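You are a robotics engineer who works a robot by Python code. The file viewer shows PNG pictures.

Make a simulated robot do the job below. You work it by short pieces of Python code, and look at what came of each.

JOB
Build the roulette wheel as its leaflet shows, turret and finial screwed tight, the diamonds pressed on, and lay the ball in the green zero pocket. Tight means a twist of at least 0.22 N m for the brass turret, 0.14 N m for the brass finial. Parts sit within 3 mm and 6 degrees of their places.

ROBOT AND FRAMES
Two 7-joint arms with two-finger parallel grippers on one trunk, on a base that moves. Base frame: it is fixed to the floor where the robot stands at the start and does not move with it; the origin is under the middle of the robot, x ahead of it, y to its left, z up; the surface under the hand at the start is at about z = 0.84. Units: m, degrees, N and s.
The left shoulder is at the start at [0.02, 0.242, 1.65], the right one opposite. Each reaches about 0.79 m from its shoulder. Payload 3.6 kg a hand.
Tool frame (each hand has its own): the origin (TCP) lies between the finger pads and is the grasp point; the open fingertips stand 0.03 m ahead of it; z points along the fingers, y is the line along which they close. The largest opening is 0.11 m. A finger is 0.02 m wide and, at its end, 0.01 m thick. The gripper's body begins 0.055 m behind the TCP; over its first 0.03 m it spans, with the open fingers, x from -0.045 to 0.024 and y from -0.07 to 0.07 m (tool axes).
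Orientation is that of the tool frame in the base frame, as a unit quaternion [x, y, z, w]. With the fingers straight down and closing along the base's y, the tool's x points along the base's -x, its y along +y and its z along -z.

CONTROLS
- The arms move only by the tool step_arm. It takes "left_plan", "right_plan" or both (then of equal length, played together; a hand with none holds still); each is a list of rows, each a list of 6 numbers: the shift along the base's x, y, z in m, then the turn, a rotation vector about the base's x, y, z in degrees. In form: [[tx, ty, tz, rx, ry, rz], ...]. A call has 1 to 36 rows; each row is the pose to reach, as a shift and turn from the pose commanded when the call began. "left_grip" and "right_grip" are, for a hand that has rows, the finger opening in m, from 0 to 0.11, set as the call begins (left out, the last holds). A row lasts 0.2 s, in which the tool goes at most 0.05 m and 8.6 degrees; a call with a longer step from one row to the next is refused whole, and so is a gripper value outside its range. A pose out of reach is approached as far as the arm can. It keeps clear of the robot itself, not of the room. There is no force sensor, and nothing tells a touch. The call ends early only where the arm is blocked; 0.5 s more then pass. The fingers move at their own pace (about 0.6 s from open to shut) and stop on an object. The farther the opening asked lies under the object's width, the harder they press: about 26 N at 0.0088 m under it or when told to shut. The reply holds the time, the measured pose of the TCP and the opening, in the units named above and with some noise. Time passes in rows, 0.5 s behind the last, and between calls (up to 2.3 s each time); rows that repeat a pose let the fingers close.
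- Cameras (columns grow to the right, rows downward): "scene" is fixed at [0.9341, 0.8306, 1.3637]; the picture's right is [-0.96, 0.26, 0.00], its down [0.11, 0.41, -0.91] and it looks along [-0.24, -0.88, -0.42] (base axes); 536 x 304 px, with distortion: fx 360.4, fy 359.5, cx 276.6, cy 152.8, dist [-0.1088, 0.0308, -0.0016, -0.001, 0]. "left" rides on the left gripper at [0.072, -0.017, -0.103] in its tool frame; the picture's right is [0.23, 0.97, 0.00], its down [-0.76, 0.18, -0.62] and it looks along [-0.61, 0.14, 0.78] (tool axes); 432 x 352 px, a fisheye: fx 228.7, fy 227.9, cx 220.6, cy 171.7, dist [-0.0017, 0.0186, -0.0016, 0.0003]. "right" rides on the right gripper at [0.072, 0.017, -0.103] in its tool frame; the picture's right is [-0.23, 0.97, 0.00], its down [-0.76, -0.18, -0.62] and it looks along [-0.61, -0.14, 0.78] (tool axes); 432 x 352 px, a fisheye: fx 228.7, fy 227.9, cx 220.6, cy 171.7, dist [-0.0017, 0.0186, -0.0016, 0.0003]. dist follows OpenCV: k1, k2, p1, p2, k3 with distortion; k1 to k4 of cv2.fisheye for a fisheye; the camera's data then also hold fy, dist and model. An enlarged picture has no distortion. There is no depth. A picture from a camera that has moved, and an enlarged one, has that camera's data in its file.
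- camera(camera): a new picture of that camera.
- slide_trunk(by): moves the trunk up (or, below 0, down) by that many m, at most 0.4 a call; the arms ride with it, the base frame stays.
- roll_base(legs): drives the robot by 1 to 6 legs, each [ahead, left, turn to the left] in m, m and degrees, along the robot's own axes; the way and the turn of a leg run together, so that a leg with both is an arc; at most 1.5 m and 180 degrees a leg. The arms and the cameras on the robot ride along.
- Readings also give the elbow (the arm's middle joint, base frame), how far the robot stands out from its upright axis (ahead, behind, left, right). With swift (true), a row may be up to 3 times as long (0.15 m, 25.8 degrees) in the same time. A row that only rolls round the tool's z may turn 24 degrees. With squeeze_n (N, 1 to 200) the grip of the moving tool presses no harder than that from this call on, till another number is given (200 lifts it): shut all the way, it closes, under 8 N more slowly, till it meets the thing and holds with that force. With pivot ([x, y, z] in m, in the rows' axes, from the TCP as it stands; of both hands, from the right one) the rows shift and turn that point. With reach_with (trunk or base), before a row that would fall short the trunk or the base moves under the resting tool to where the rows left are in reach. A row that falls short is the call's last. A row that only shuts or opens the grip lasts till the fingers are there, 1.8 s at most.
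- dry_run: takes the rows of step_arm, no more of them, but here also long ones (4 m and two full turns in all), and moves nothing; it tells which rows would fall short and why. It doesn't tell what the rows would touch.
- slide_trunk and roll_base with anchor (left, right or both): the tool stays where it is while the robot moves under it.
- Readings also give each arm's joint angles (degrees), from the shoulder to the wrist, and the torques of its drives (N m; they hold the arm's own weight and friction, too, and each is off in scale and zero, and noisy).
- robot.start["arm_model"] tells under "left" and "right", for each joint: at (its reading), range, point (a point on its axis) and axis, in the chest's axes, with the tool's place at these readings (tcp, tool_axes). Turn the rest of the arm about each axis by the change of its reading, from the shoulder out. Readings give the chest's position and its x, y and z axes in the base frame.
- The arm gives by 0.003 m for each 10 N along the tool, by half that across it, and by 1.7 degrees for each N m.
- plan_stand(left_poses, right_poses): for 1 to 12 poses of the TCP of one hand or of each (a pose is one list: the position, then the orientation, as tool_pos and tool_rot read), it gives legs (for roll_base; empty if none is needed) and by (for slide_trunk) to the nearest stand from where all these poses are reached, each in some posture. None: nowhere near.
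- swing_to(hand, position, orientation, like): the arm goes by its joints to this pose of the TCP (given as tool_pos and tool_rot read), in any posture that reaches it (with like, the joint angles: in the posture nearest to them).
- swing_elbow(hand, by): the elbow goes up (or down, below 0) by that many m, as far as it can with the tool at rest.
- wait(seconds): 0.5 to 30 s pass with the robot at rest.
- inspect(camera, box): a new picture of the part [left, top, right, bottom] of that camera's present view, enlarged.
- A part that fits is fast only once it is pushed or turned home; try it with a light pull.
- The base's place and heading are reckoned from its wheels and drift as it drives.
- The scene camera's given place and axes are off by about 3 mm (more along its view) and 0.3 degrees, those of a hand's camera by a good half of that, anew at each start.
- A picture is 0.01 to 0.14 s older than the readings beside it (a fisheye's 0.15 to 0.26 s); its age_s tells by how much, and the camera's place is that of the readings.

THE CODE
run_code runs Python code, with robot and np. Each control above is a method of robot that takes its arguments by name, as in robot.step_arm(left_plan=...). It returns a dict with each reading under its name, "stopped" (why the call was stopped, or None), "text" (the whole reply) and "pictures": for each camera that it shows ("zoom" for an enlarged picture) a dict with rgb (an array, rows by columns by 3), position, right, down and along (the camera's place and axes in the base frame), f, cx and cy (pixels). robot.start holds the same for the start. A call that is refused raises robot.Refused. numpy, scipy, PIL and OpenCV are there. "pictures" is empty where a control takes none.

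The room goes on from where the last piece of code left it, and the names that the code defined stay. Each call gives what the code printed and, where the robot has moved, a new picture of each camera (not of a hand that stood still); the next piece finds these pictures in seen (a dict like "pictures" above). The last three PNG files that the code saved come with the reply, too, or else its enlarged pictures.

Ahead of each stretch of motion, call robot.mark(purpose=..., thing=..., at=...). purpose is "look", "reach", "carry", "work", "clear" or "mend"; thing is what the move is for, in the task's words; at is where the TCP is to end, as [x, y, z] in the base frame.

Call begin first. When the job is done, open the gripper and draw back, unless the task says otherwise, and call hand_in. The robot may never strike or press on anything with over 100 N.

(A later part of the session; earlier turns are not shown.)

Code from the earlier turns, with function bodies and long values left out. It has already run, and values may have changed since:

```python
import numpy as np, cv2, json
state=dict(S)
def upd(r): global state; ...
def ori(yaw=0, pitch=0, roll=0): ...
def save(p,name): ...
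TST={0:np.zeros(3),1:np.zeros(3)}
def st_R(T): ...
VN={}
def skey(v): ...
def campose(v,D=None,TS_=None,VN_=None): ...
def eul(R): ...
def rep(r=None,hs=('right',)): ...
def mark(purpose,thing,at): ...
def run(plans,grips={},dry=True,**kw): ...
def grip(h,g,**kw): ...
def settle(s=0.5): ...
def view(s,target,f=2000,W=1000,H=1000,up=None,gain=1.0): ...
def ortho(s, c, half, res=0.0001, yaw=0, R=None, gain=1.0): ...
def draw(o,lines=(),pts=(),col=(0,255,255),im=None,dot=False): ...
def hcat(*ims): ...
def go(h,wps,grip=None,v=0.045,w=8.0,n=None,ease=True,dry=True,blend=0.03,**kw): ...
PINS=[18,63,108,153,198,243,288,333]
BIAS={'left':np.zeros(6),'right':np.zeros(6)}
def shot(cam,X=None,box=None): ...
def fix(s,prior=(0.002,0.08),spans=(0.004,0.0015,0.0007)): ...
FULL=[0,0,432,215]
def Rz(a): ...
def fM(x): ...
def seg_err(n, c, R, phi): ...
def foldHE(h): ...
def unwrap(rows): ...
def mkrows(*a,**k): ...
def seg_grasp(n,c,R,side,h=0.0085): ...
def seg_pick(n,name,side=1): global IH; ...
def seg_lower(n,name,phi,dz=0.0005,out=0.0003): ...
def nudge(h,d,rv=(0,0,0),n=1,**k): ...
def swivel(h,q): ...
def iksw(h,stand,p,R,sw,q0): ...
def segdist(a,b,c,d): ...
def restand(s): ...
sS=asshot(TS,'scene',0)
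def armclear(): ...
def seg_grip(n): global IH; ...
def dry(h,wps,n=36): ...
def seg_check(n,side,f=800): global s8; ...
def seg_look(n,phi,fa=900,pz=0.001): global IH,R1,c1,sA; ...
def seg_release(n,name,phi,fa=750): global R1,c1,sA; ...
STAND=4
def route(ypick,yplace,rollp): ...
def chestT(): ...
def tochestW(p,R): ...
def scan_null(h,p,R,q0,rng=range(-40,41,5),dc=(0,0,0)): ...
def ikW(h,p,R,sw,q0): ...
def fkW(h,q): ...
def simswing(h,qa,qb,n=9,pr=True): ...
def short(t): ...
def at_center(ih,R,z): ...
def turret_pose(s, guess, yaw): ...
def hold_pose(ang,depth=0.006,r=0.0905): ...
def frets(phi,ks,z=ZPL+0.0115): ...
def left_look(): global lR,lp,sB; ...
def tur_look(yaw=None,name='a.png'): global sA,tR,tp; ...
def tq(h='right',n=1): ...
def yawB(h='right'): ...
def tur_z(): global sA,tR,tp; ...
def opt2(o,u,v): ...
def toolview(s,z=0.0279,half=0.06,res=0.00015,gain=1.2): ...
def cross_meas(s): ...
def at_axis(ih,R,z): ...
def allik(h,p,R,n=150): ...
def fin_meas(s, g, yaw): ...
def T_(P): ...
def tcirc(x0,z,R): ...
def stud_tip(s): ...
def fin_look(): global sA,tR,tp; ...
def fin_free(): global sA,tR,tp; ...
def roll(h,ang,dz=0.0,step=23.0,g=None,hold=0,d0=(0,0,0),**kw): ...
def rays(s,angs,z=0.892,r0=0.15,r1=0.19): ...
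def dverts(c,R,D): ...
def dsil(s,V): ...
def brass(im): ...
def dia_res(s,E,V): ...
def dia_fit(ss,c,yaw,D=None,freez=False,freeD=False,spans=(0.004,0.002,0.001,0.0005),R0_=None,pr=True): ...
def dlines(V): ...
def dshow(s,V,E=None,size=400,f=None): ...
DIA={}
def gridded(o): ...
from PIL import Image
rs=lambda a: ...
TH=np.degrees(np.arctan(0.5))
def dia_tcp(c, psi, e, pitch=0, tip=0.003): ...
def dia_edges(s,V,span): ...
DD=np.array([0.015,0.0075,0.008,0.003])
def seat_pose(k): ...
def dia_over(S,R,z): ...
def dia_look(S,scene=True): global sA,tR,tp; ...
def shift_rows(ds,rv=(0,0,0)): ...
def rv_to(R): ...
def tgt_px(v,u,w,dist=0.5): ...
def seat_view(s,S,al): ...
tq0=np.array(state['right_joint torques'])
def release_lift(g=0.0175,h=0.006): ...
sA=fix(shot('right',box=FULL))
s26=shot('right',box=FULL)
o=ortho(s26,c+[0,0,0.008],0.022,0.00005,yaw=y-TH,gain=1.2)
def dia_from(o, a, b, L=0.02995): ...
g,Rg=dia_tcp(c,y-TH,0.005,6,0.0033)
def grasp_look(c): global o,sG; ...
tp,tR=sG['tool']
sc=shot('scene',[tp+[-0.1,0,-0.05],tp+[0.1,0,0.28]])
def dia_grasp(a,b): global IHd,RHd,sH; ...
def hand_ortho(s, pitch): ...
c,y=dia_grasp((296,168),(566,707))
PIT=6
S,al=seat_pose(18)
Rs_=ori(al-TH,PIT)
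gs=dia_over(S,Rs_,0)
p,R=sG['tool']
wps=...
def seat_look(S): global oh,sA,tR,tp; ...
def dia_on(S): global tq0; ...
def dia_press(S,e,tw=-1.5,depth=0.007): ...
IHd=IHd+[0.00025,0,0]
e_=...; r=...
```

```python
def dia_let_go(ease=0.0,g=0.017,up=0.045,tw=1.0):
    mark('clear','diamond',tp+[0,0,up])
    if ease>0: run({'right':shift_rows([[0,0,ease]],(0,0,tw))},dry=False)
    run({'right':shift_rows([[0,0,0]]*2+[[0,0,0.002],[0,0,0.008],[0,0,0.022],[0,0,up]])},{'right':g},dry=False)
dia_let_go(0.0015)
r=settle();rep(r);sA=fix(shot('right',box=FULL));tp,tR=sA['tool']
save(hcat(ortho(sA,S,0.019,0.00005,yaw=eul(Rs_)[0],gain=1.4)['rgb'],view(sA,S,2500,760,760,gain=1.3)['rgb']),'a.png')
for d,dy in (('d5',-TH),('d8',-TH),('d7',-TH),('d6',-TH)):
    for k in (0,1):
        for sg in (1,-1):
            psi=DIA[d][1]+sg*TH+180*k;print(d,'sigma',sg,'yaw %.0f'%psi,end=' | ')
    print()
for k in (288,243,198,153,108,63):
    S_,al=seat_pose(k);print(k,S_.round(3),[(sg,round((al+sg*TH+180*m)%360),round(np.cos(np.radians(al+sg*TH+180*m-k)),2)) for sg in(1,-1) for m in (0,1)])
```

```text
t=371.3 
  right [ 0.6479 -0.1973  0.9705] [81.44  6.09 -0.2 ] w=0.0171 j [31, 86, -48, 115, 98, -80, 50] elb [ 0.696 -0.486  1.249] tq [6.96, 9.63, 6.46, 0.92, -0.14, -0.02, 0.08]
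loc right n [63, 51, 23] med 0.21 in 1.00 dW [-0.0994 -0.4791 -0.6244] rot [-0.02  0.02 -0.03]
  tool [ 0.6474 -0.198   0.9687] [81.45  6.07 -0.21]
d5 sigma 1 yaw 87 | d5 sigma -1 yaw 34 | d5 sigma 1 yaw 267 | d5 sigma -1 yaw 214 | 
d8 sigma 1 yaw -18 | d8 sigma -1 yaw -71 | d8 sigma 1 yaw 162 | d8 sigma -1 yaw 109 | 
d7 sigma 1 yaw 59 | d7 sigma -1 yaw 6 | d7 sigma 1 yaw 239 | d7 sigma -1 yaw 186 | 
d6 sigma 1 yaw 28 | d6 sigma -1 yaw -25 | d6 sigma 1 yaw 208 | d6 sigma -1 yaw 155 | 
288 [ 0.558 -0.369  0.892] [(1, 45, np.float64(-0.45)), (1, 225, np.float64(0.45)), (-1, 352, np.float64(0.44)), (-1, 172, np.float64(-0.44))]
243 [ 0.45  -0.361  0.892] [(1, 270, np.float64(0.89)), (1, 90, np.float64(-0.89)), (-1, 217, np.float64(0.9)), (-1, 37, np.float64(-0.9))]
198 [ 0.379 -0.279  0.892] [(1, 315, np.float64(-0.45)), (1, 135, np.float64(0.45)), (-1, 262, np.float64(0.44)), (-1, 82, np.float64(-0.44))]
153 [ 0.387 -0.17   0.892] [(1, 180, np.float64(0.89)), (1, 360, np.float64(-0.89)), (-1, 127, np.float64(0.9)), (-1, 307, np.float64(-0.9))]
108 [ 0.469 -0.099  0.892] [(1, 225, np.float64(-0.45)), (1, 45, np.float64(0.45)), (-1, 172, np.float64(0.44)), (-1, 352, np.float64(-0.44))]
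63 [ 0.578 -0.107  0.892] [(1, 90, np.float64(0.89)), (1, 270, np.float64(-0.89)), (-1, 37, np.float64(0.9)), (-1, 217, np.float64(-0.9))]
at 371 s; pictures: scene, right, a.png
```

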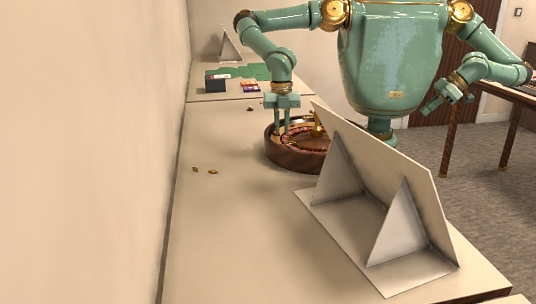

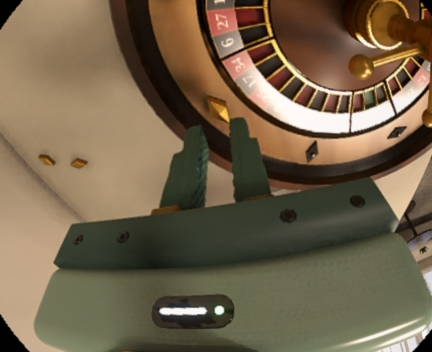

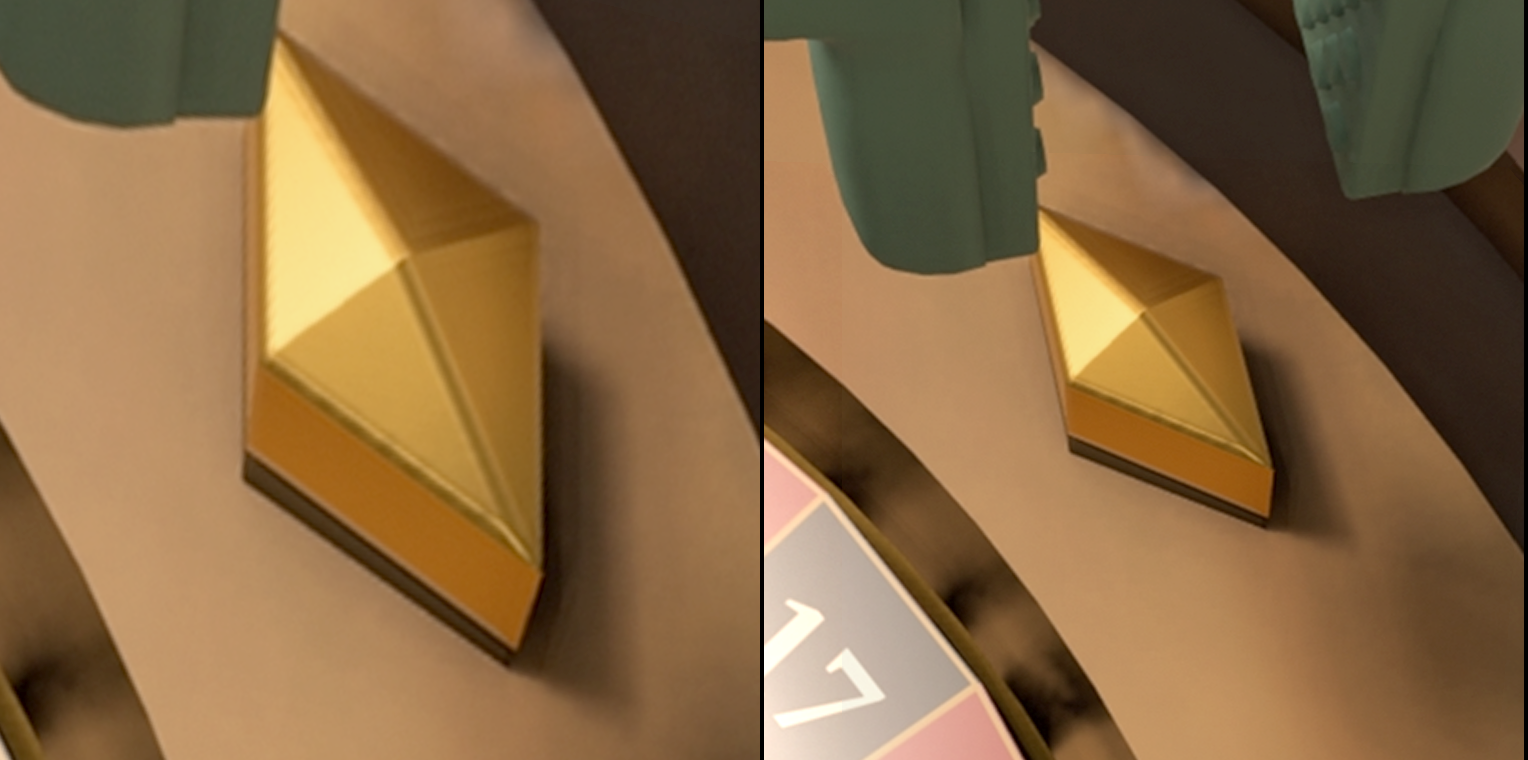

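```python
c,y=DIA['d5'];g,Rg=dia_tcp(c,y+TH,-0.005,0,0.0036);hv=g+[0,0,0.04];mark('reach','diamond',hv)
r=upd(robot.slide_trunk(by=0.15,anchor='right'));rep(r,('right','left'));print(state['chest position'],state['chest axes'],fkW('right',np.array(state['right_joint angles']))[2][1].round(3),swivel('right',np.array(state['right_joint angles'])))
wps=[(np.array([0.68,-0.33,0.975]),ori(83)),(np.array([0.67,-0.58,0.965]),ori(85)),(hv+[0.01,0.04,0.025],Rg),(hv,Rg)]
print(dry('right',wps))
```

```text
t=374.1 
  right [ 0.6473 -0.1981  0.9669] [81.53  5.93 -0.22] w=0.0171 j [25, 68, -57, 93, 81, -67, 40] elb [ 0.67  -0.467  1.299] tq [9.0, 9.29, 5.82, 1.82, -0.08, -0.11, 0.08]
  left [ 0.1501 -0.1381  1.1506] [-20.4   41.29   0.07] w=0.0045 j [50, 46, -70, 124, 101, -70, -12] elb [-0.252 -0.154  1.278] tq [10.66, 1.93, 6.38, 3.4, 0.33, 0.42, 0.03]
[0.1355, -0.4431, 1.423] [[0.2238, 0.9745, -0.0181], [-0.9746, 0.2239, 0.0001], [0.0041, 0.0176, 0.9998]] [ 0.382 -0.48   1.423] 96.76210135146182
every row is in reach
at 374 s; pictures: scene, left
```

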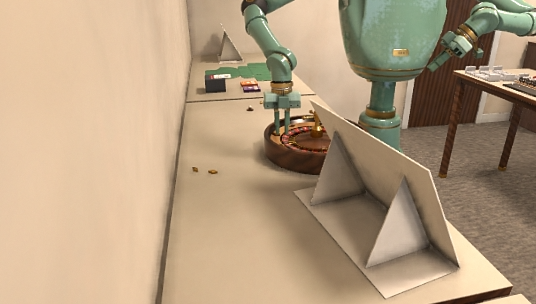

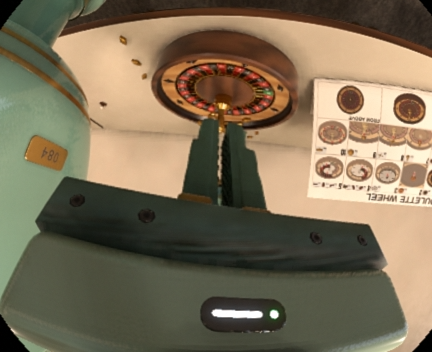

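```python
def dia_hover(c,psi):
    global sV,o
    BIAS['right']=np.zeros(6);r=settle();rep(r);sV=shot('right',box=FULL)
    o=ortho(sV,np.array([c[0],c[1],0.848]),0.022,0.00005,yaw=psi,gain=1.2);save(o['rgb'],'a.png')
r=go('right',wps,grip=0.025);dia_hover(c,y+TH)
```

```text
t=379.0 
  right [ 0.5722 -0.8304  0.9147] [86.86  0.29  0.07] w=0.0246 j [-42, 66, -90, 75, -68, -52, 173] elb [ 0.63  -0.641  1.315] tq [-9.19, 8.89, -4.17, 0.2, -0.1, -0.04, 0.06]
at 379 s; pictures: scene, right, a.png
```

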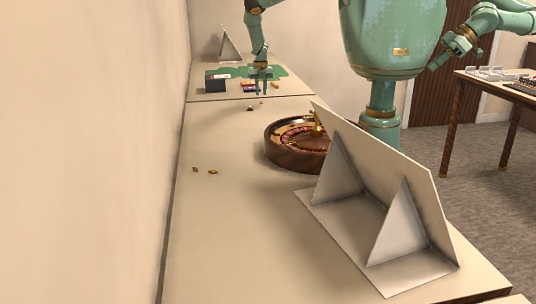

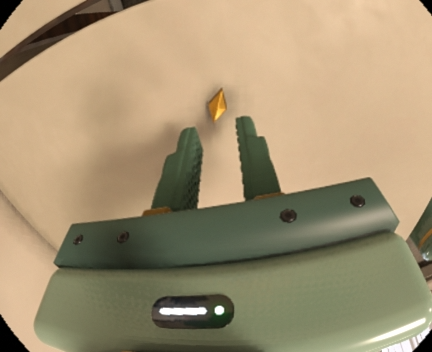

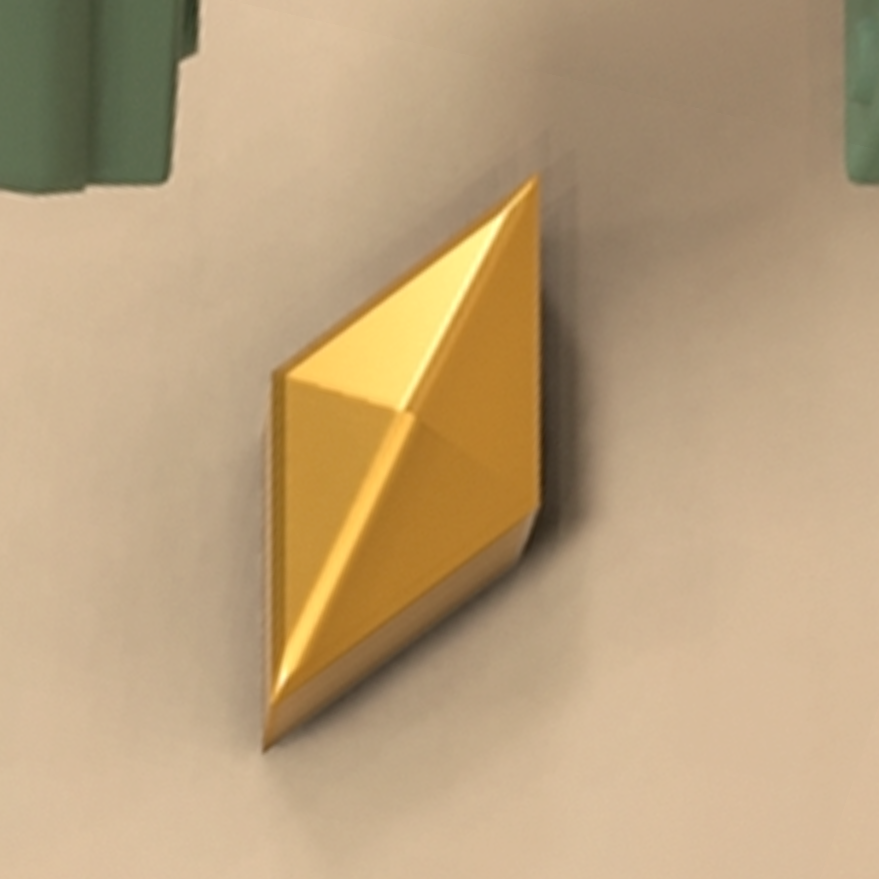

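```python
def dia_down(a,b,sg,e,pitch,tip=0.0036,zlim=(0.8392,0.8418)):
    global PIT
    c,y=dia_from(o,a,b);PIT=pitch
    if not zlim[0]<=c[2]<=zlim[1]:
        cam=campose(o['s'])[0];z=np.clip(c[2],*zlim);T=c+[0,0,0.008];c=cam+(T-cam)*(z+0.008-cam[2])/(T[2]-cam[2])-[0,0,0.008];print('  kept to',c)
    psi=y+sg*TH;psi0=eul(sV['tool'][1])[0];psi=psi0+(psi-psi0+90)%180-90
    g,Rg=dia_tcp(c,psi,e,pitch,tip);mark('reach','diamond',g)
    go('right',[(g+[0,0,0.012],Rg),(g,Rg)],v=0.02,blend=0.005);r=settle();rep(r);grasp_look(c);return c,y
c,y=dia_down((538,173),(272,705),+1,-0.005,0)
```

```text
diamond [ 0.5717 -0.8346  0.8388] yaw 60.17
  kept to [ 0.5717 -0.8348  0.8392]
t=380.6 
  right [ 0.5733 -0.8291  0.8749] [86.53 -0.03 -0.26] w=0.0246 j [-56, 58, -60, 65, -89, -35, 172] elb [ 0.595 -0.679  1.308] tq [-10.41, 5.8, -2.97, -1.01, -0.07, -0.09, 0.09]
at 381 s; pictures: scene, right, a.png
```

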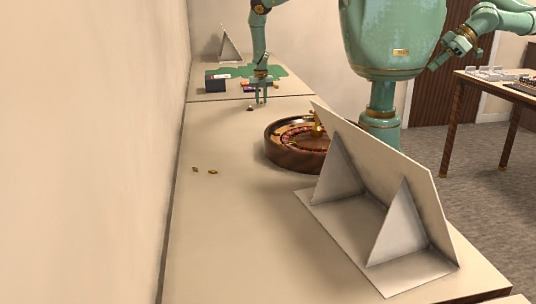

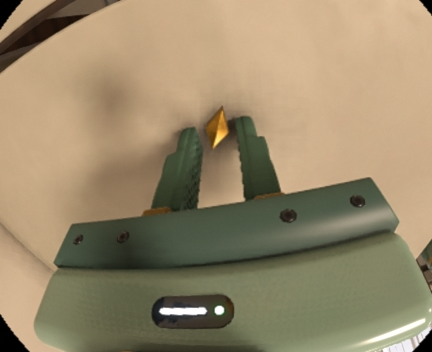

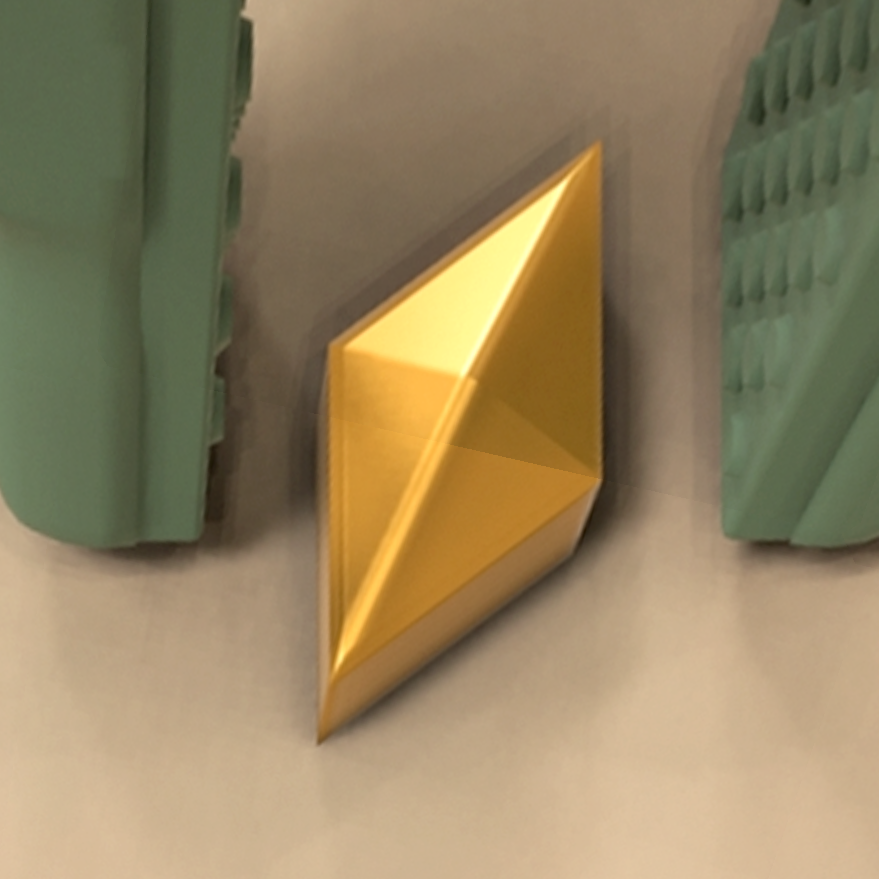

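```python
dia_from.__defaults__=(0.030,)
c,y=dia_grasp((601,140),(331,680))
S,al=seat_pose(288);Rs_=ori(al+TH,PIT);gs=dia_over(S,Rs_,0);print(gs,eul(Rs_))
p,R=sG['tool'];mark('carry','diamond',gs)
wps=[(p+[0,0,0.05],R),(np.array([0.61,-0.66,0.96]),ori(80)),(np.array([0.60,-0.48,0.975]),ori(58)),(gs+[0,0,0.045],Rs_),(gs+[0,0,0.016],Rs_)]
r=go('right',wps,v=0.04,blend=0.015);r=settle();rep(r);e_=seat_look(S)
```

```text
diamond [ 0.573  -0.8338  0.84  ] yaw 59.96
  in hand before closing [ 4.71  0.23 34.93] tips over the table 5.1
  w 0.0128
[ 0.5617 -0.3661  0.927 ] [44.84 -0.    0.  ]
t=385.4 
  right [ 0.5608 -0.3664  0.9432] [44.92  0.25  0.38] w=0.0128 j [-31, 69, -21, 118, 60, -66, 92] elb [ 0.656 -0.579  1.307] tq [1.67, 8.67, 3.81, 3.18, -0.08, -0.05, 0.08]
loc right n [66, 35, 35] med 0.32 in 0.90 dW [ 0.98    0.2338 -0.6605] rot [-0.04  0.14  0.06]
  tool [ 0.5615 -0.3662  0.9424] [44.98  0.12  0.45]
  underside off the seat (mm) [-0.36  0.2  15.38]
at 385 s; pictures: scene, right, a.png
```

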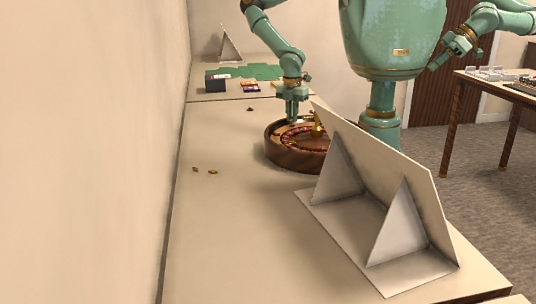

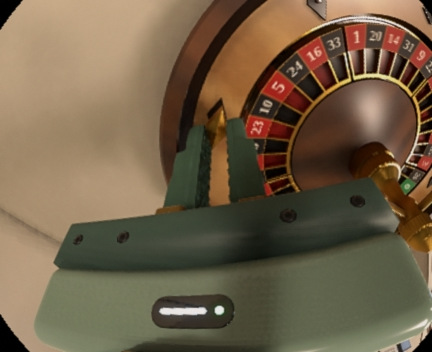

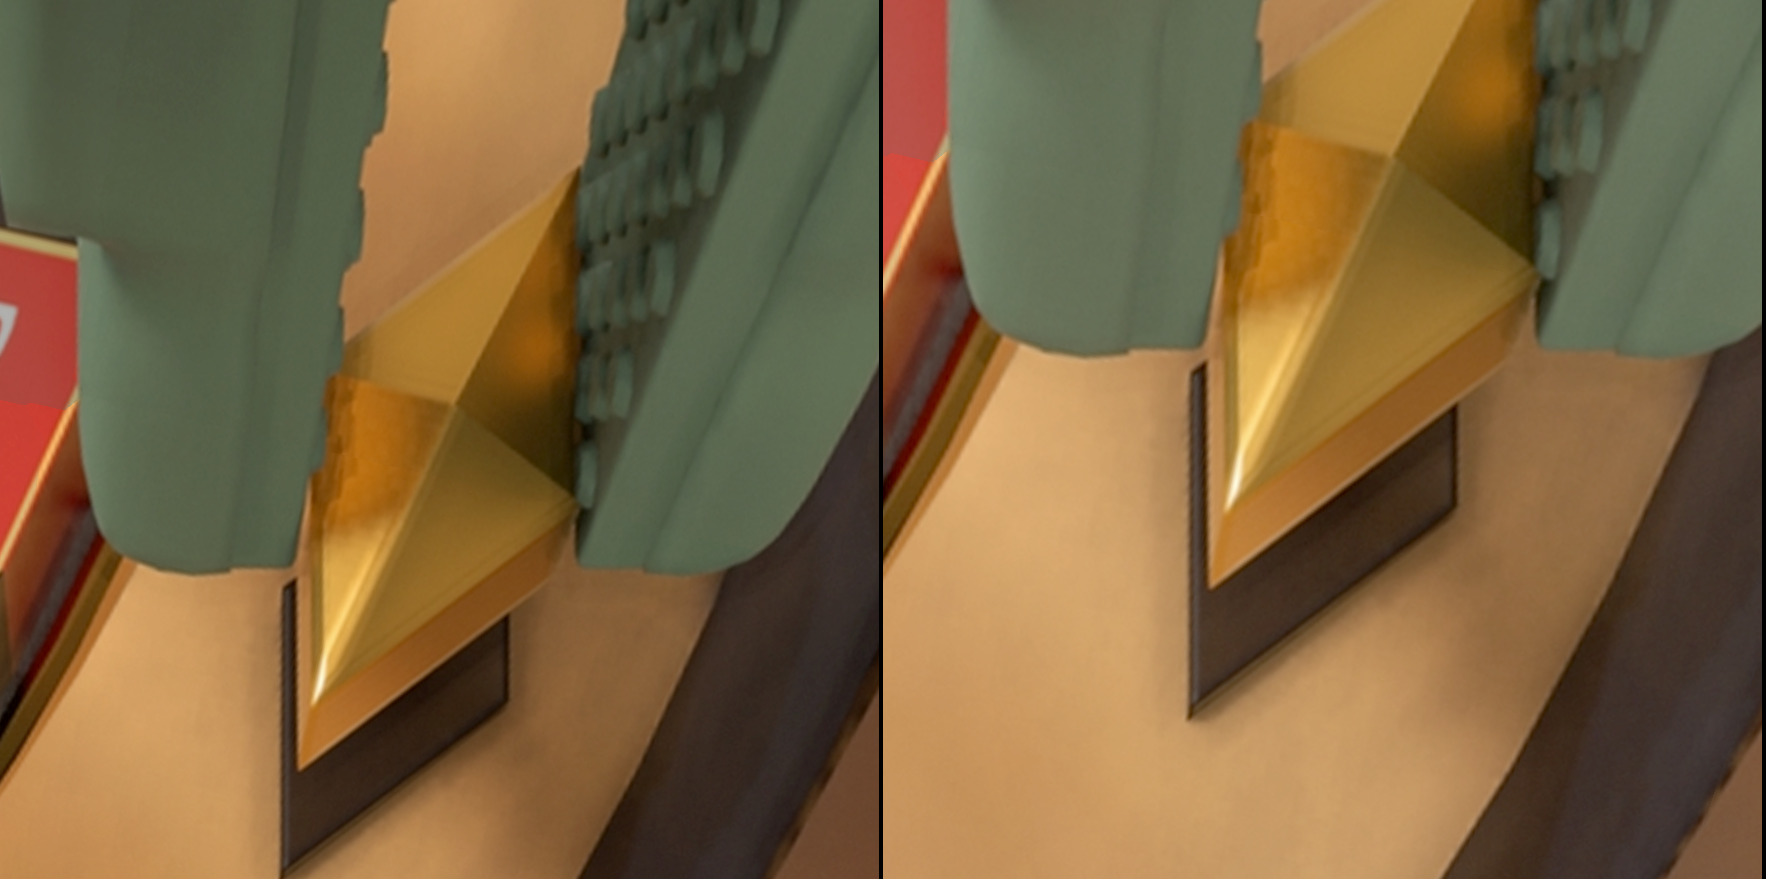

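```python
def dia_press(S,tw=-1.5):
    # the command stands 0.6 mm over the seat
    rows=shift_rows([[0,0,-0.0035],[0,0,-0.0072],[0,0,-0.0072],[0,0,-0.0045],[0,0,-0.0023]])
    piv=st_R(TST[STAND]).T@(tR.apply(IHd));rows.append(rows[-1][:3]+[0,0,float(tw)])
    run({'right':rows},dry=False,pivot=[float(x) for x in piv]);dq=np.array(state['right_joint torques'])-tq0;print('  dtq',dq.round(2),'twist resisted with %.2f N m'%dq[6]);return dq[6]
IHd=np.array([0.0045,-0.0001,IHd[2]])
e_=dia_on(S)
if e_[2]<0.0016: k=dia_press(S);r=settle();rep(r);e_=seat_look(S)
```

```text
dtq [ 0.27  0.37  0.11  0.07  0.   -0.02  0.  ]
loc right n [52, 30, 22] med 0.28 in 0.93 dW [ 0.7642  0.6686 -0.9051] rot [-0.01  0.04  0.04]
  tool [ 0.5619 -0.3655  0.9276] [44.67 -0.4  -0.16]
  underside off the seat (mm) [0.39 0.33 0.7 ]
  dtq [-0.69 -0.82 -0.09 -0.21 -0.03 -0.02  0.  ] twist resisted with 0.00 N m
t=389.0 
  right [ 0.5627 -0.3653  0.9247] [43.21 -0.31 -0.22] w=0.0128 j [-28, 66, -22, 114, 59, -68, 91] elb [ 0.647 -0.581  1.288] tq [1.26, 8.16, 3.24, 2.96, -0.03, -0.14, 0.05]
loc right n [56, 26, 12] med 0.21 in 0.94 dW [ 0.0694 -0.23    0.1257] rot [0.08 0.04 0.03]
  tool [ 0.562  -0.3661  0.9257] [43.2  -0.26 -0.16]
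  underside off the seat (mm) [ 0.48 -0.09 -1.2 ]
at 389 s; pictures: scene, right, a.png
```

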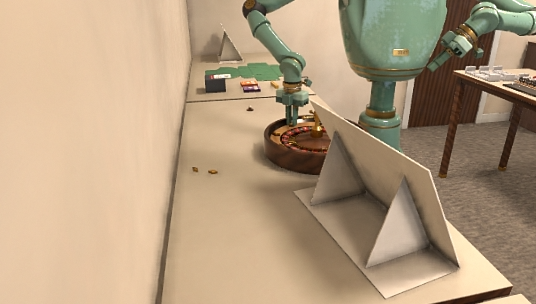

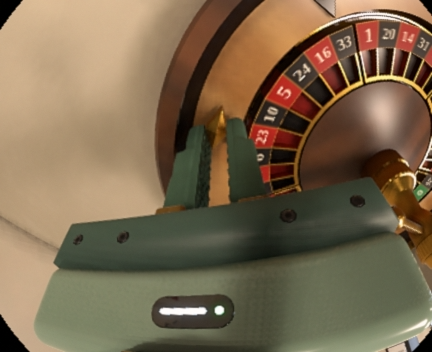

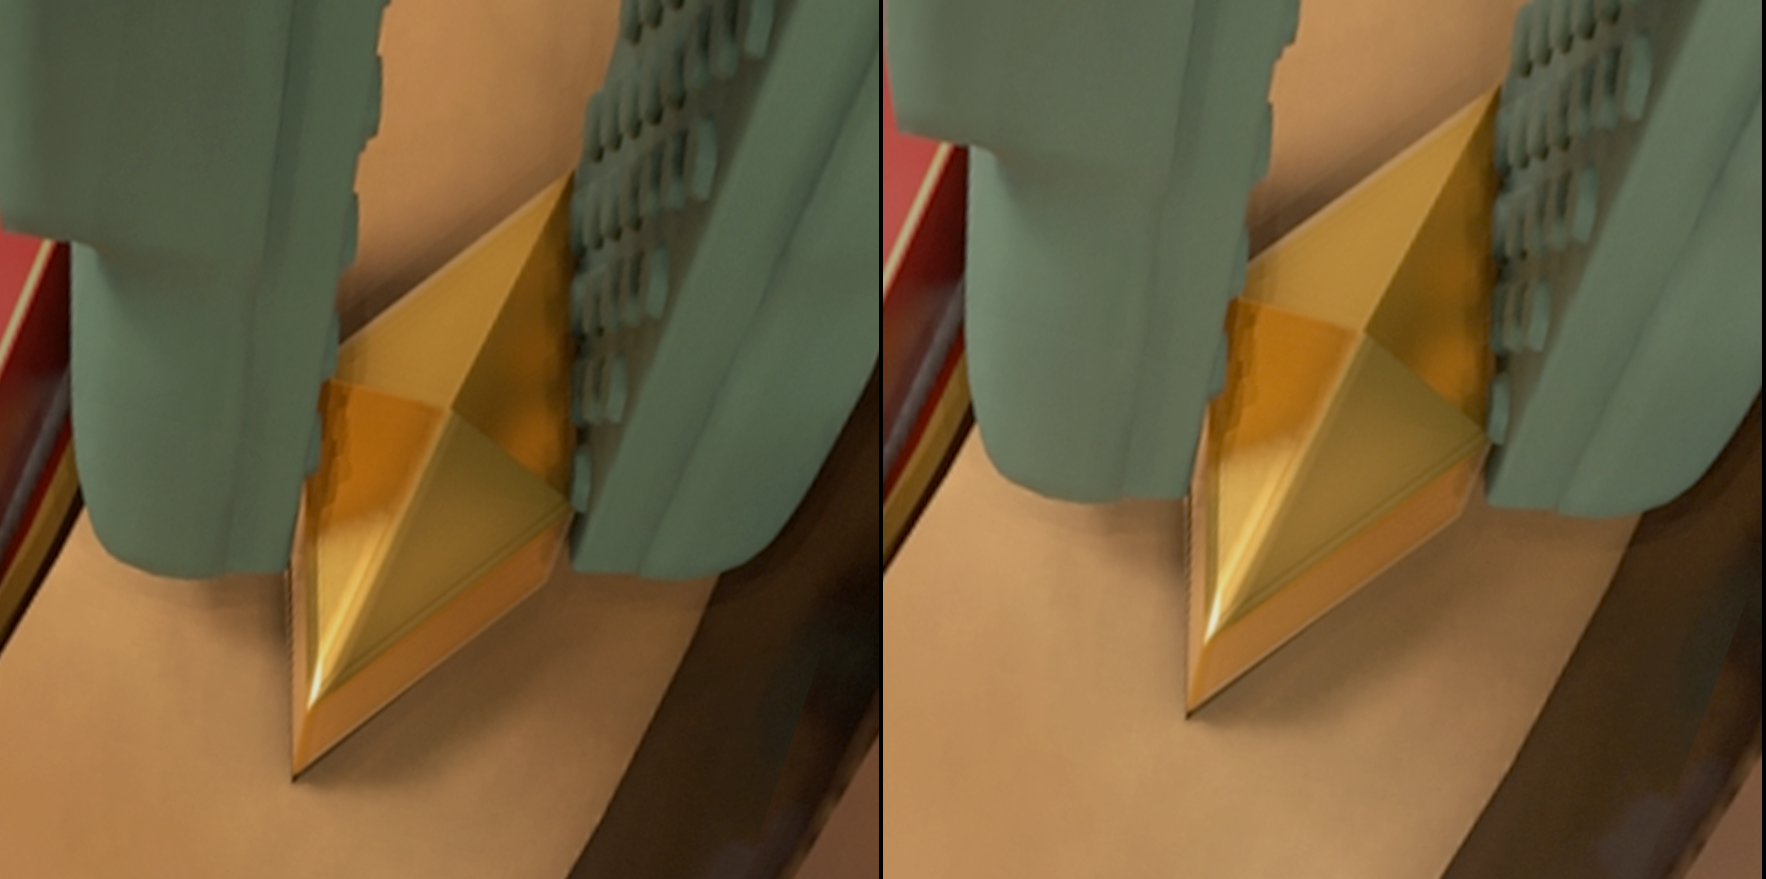

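```python
mark('mend','diamond',tp)
rows=shift_rows([[0,0,-0.004],[0,0,-0.0078],[0,0,-0.0078],[0,0,-0.0078],[0,0,-0.0055],[0,0,-0.0035],[0,0,-0.002]])
for r_ in rows: r_[5]=1.5
piv=st_R(TST[STAND]).T@(tR.apply(IHd));rows.append(rows[-1][:3]+[0,0,0.0])
r=run({'right':rows},dry=False,pivot=[float(x) for x in piv]);dq=np.array(state['right_joint torques'])-tq0;print(dq.round(2))
r=settle();rep(r);e_=seat_look(S)
```

```text
[-0.95 -1.39 -0.58 -0.86 -0.03  0.09  0.03]
t=391.3 
  right [ 0.5614 -0.3654  0.9241] [43.2  -0.28 -0.24] w=0.0128 j [-28, 65, -23, 114, 60, -68, 91] elb [ 0.645 -0.58   1.289] tq [1.21, 7.51, 3.19, 2.38, -0.11, -0.09, 0.08]
loc right n [59, 26, 12] med 0.23 in 0.94 dW [ 0.5864 -0.6087  0.6391] rot [0.05 0.03 0.08]
  tool [ 0.5619 -0.3658  0.9247] [43.24 -0.29 -0.26]
  underside off the seat (mm) [ 0.37  0.13 -2.3 ]
at 391 s; pictures: scene, a.png
```

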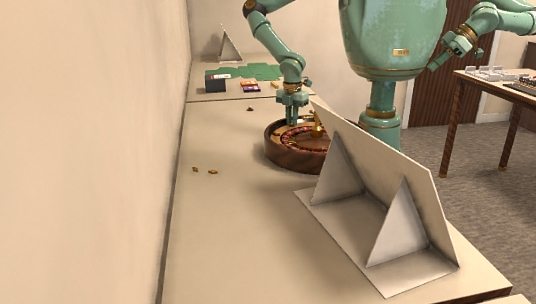

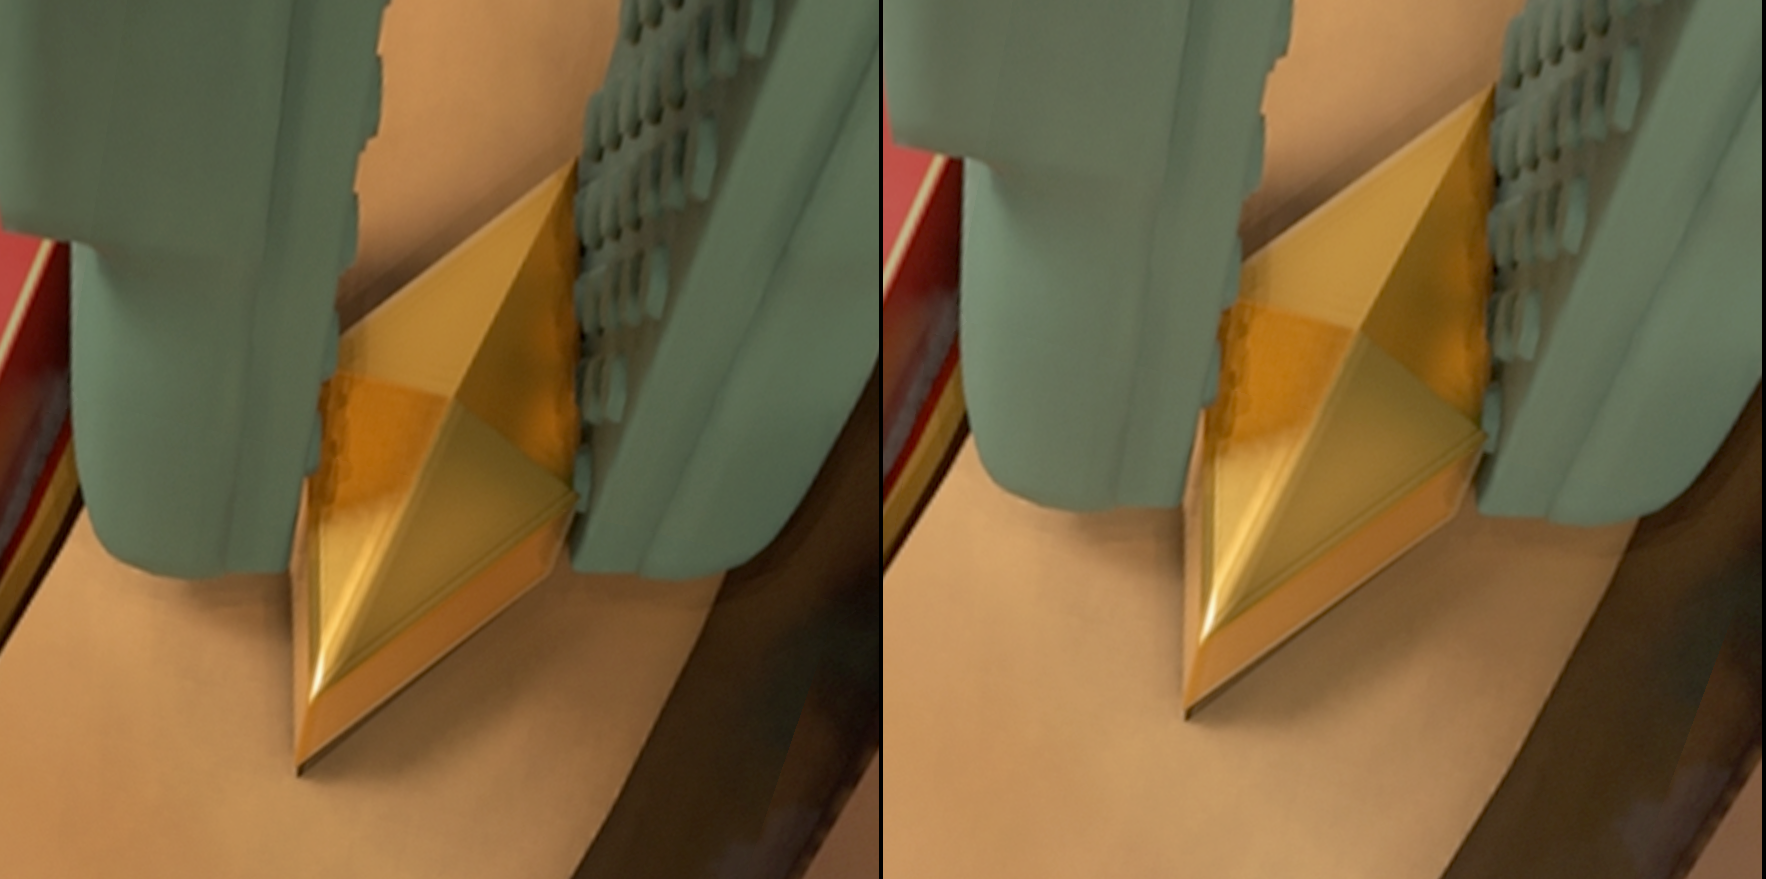

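```python
IHd=np.array([0.00495,0.00005,0.03275]);rv=rv_to(Rs_)
r=run({'right':[shift_rows([[0,0,0.004]],rv*0.5)[0],*shift_rows([[0,0,0.014],[0,0,0.027],[0,0,0.027],[0,0,0.016],[0,0,0.0095]],rv)]},dry=False);r=settle();rep(r);e_=seat_look(S)
def dia_on(S):
    global tq0
    tq0=np.array(state['right_joint torques']);rv=rv_to(Rs_);d=dia_over(S,Rs_,0)-tp;mark('work','diamond',tp+d)
    zs=[z for z in (0.011,0.0075,0.0055,0.004,0.0023) if z<-d[2]-0.0005]+[0.0006]
    run({'right':shift_rows([[d[0],d[1],d[2]+z] for z in zs],rv)},dry=False);r=settle();print('  dtq',(np.array(state['right_joint torques'])-tq0).round(2));return seat_look(S)
e_=dia_on(S)
r=run({'right':shift_rows([[0,0,-0.0035],[0,0,-0.007],[0,0,-0.007],[0,0,-0.005],[0,0,-0.0036]])},dry=False);print('  dtq',(np.array(state['right_joint torques'])-tq0).round(2));r=settle();e_=seat_look(S);ia=np.array(Image.open('a.png'))
piv=st_R(TST[STAND]).T@(tR.apply(IHd));r=run({'right':[[0,0,0,0,0,-1.5]]},dry=False,pivot=[float(x) for x in piv]);print('  dtq',(np.array(state['right_joint torques'])-tq0).round(2));r=settle();rep(r);e_=seat_look(S);save(ia,'b.png')
```

```text
t=393.3 
  right [ 0.5618 -0.3675  0.9334] [44.64 -0.03 -0.12] w=0.0128 j [-29, 67, -22, 116, 59, -67, 91] elb [ 0.655 -0.58   1.297] tq [2.14, 8.87, 3.77, 3.27, -0.1, -0.06, 0.05]
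loc right n [54, 29, 28] med 0.28 in 0.95 dW [0.9999 0.3563 0.9426] rot [0.03 0.06 0.01]
  tool [ 0.5622 -0.3666  0.9337] [44.58 -0.06 -0.11]
  underside off the seat (mm) [ 0.37 -0.83  8.91]
  dtq [ 0.11 -0.21  0.33  0.08  0.01  0.07  0.03]
loc right n [48, 27, 20] med 0.25 in 0.92 dW [ 0.0045 -0.006   0.089 ] rot [0.03 0.09 0.04]
  tool [ 0.5616 -0.3657  0.925 ] [45.08  0.37  0.15]
  underside off the seat (mm) [-0.13  0.39  0.19]
  dtq [-0.45 -2.23 -1.15 -0.66  0.14  0.73 -0.03]
loc right n [54, 27, 16] med 0.25 in 0.94 dW [ 2.8376  0.6725 -0.4904] rot [0.09 0.02 0.06]
  tool [ 0.5619 -0.3656  0.9244] [45.09  0.17 -0.08]
  underside off the seat (mm) [ 0.24  0.22 -0.36]
  dtq [-1.1  -2.85 -0.75 -0.81  0.25  0.69  0.24]
t=397.7 
  right [ 0.5644 -0.3648  0.9237] [43.92  0.15  0.13] w=0.0128 j [-28, 66, -23, 114, 59, -67, 90] elb [ 0.644 -0.584  1.29 ] tq [1.1, 6.57, 2.89, 2.6, 0.15, 0.63, 0.26]
loc right n [48, 26, 13] med 0.29 in 0.92 dW [0.6945 0.1187 0.6061] rot [-0.11  0.08  0.1 ]
  tool [ 0.5621 -0.3656  0.9246] [43.96 -0.04  0.02]
  underside off the seat (mm) [ 0.23  0.25 -0.24]
at 398 s; pictures: scene, a.png, b.png
```

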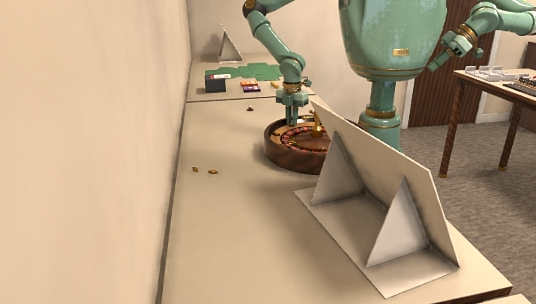

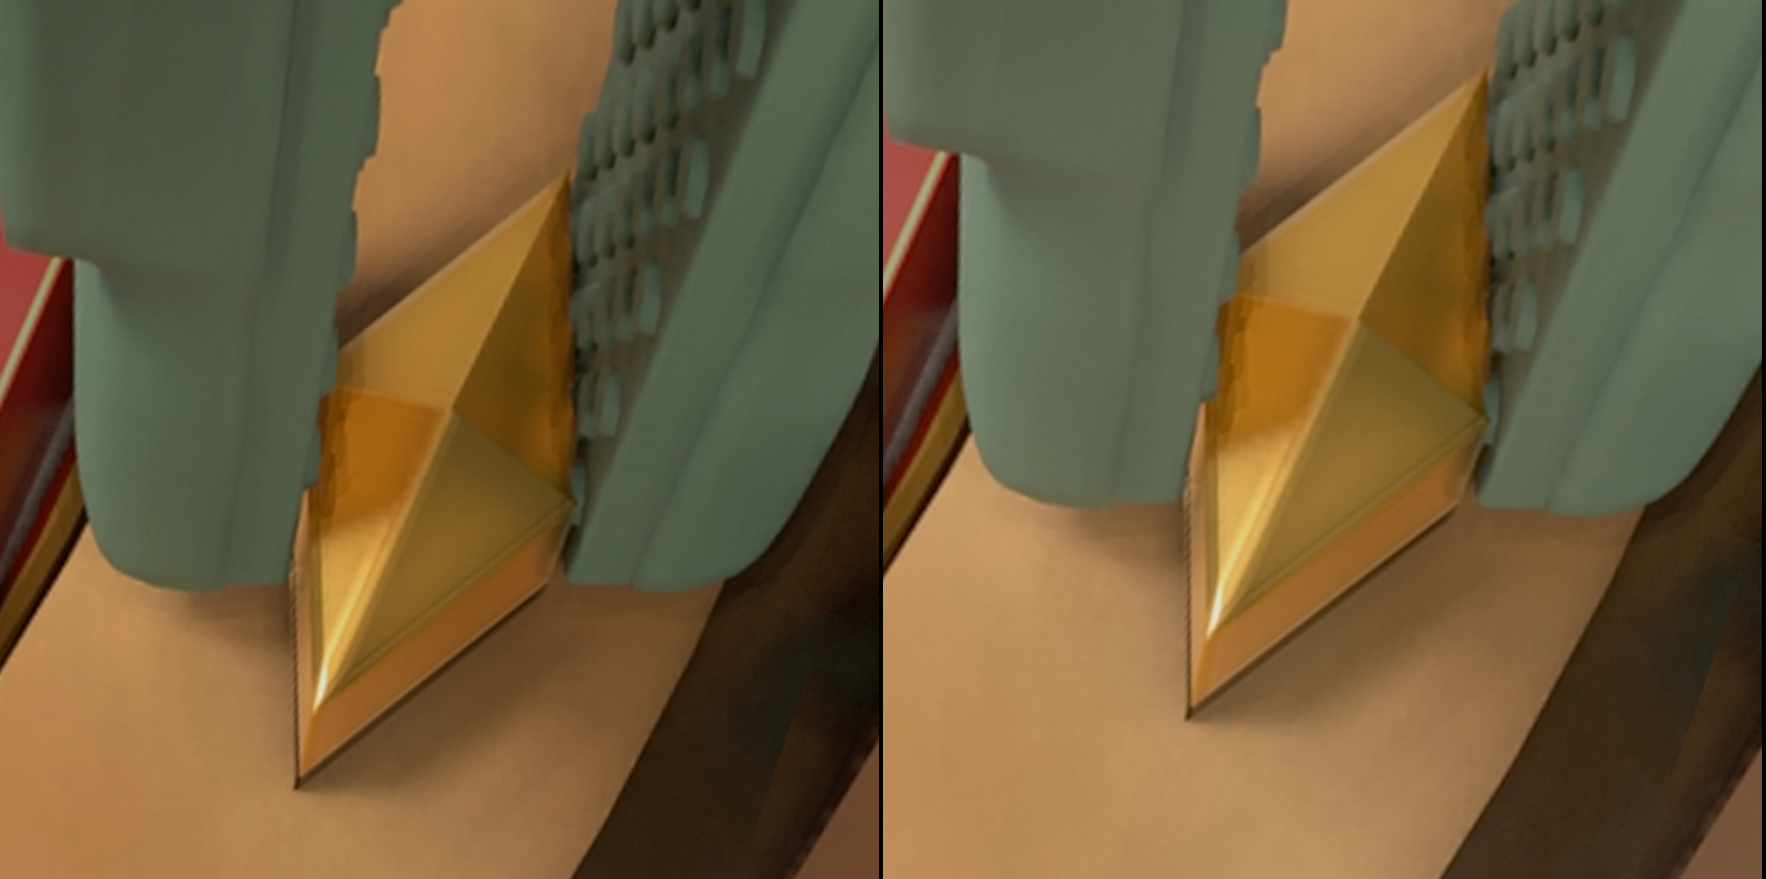

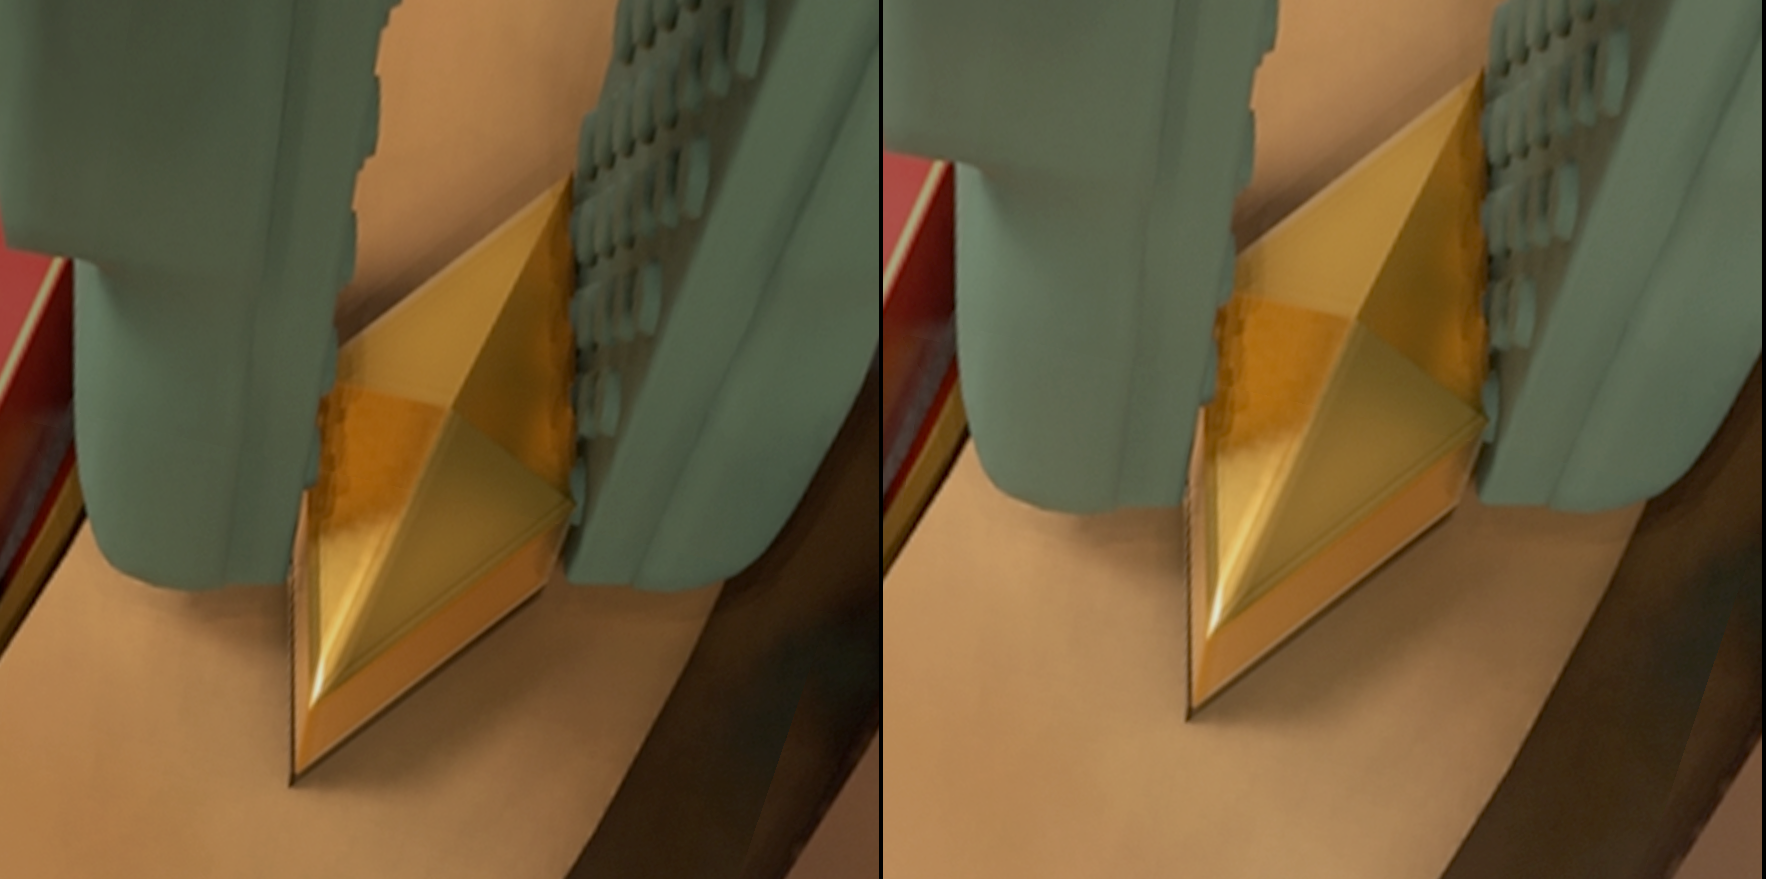

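```python
def dia_let_go(g=0.017,up=0.045):
    mark('clear','diamond',tp+[0,0,up])
    run({'right':shift_rows([[0,0,0.001]]*3+[[0,0,0.005],[0,0,0.012],[0,0,0.026],[0,0,up]])},{'right':g},dry=False)
def seat_check(S):
    global sA,tp,tR
    r=settle();sA=fix(shot('right',box=FULL));tp,tR=sA['tool'];k=[k for k in PINS if np.linalg.norm(seat_pose(k)[0]-S)<0.002][0]
    V=dverts(S,Rz(seat_pose(k)[1]),DD);v=view(sA,S+[0,0,0.004],3400,700,700,gain=1.3);return draw(v,[],list(V),(0,255,255),dot=1)
dia_let_go(up=0.048);im=seat_check(S);save(im,'b.png')
c,y=DIA['d8'];psi=y-TH+180;g,Rg=dia_tcp(c,psi,-0.002,0,0.0036);hv=g+[0,0,0.04];mark('reach','diamond',hv)
wps=[(np.array([0.53,-0.425,0.972]),ori(75)),(hv+[0,0,0.04],Rg),(hv,Rg)]
r=go('right',wps,grip=0.025);dia_hover(c,psi)
```

```text
loc right n [74, 47, 46] med 0.31 in 0.99 dW [ 0.8402  1.4656 -0.199 ] rot [ 0.03  0.21 -0.05]
  tool [ 0.5619 -0.3643  0.969 ] [43.39 -0.18  0.15]
t=403.2 
  right [ 0.4879 -0.4639  0.9145] [108.71   0.47   0.01] w=0.0247 j [-40, 67, -34, 124, 31, -61, 47] elb [ 0.642 -0.608  1.307] tq [-1.59, 6.78, 1.72, 3.94, -0.1, -0.08, 0.09]
at 403 s; pictures: scene, right, b.png, a.png
```

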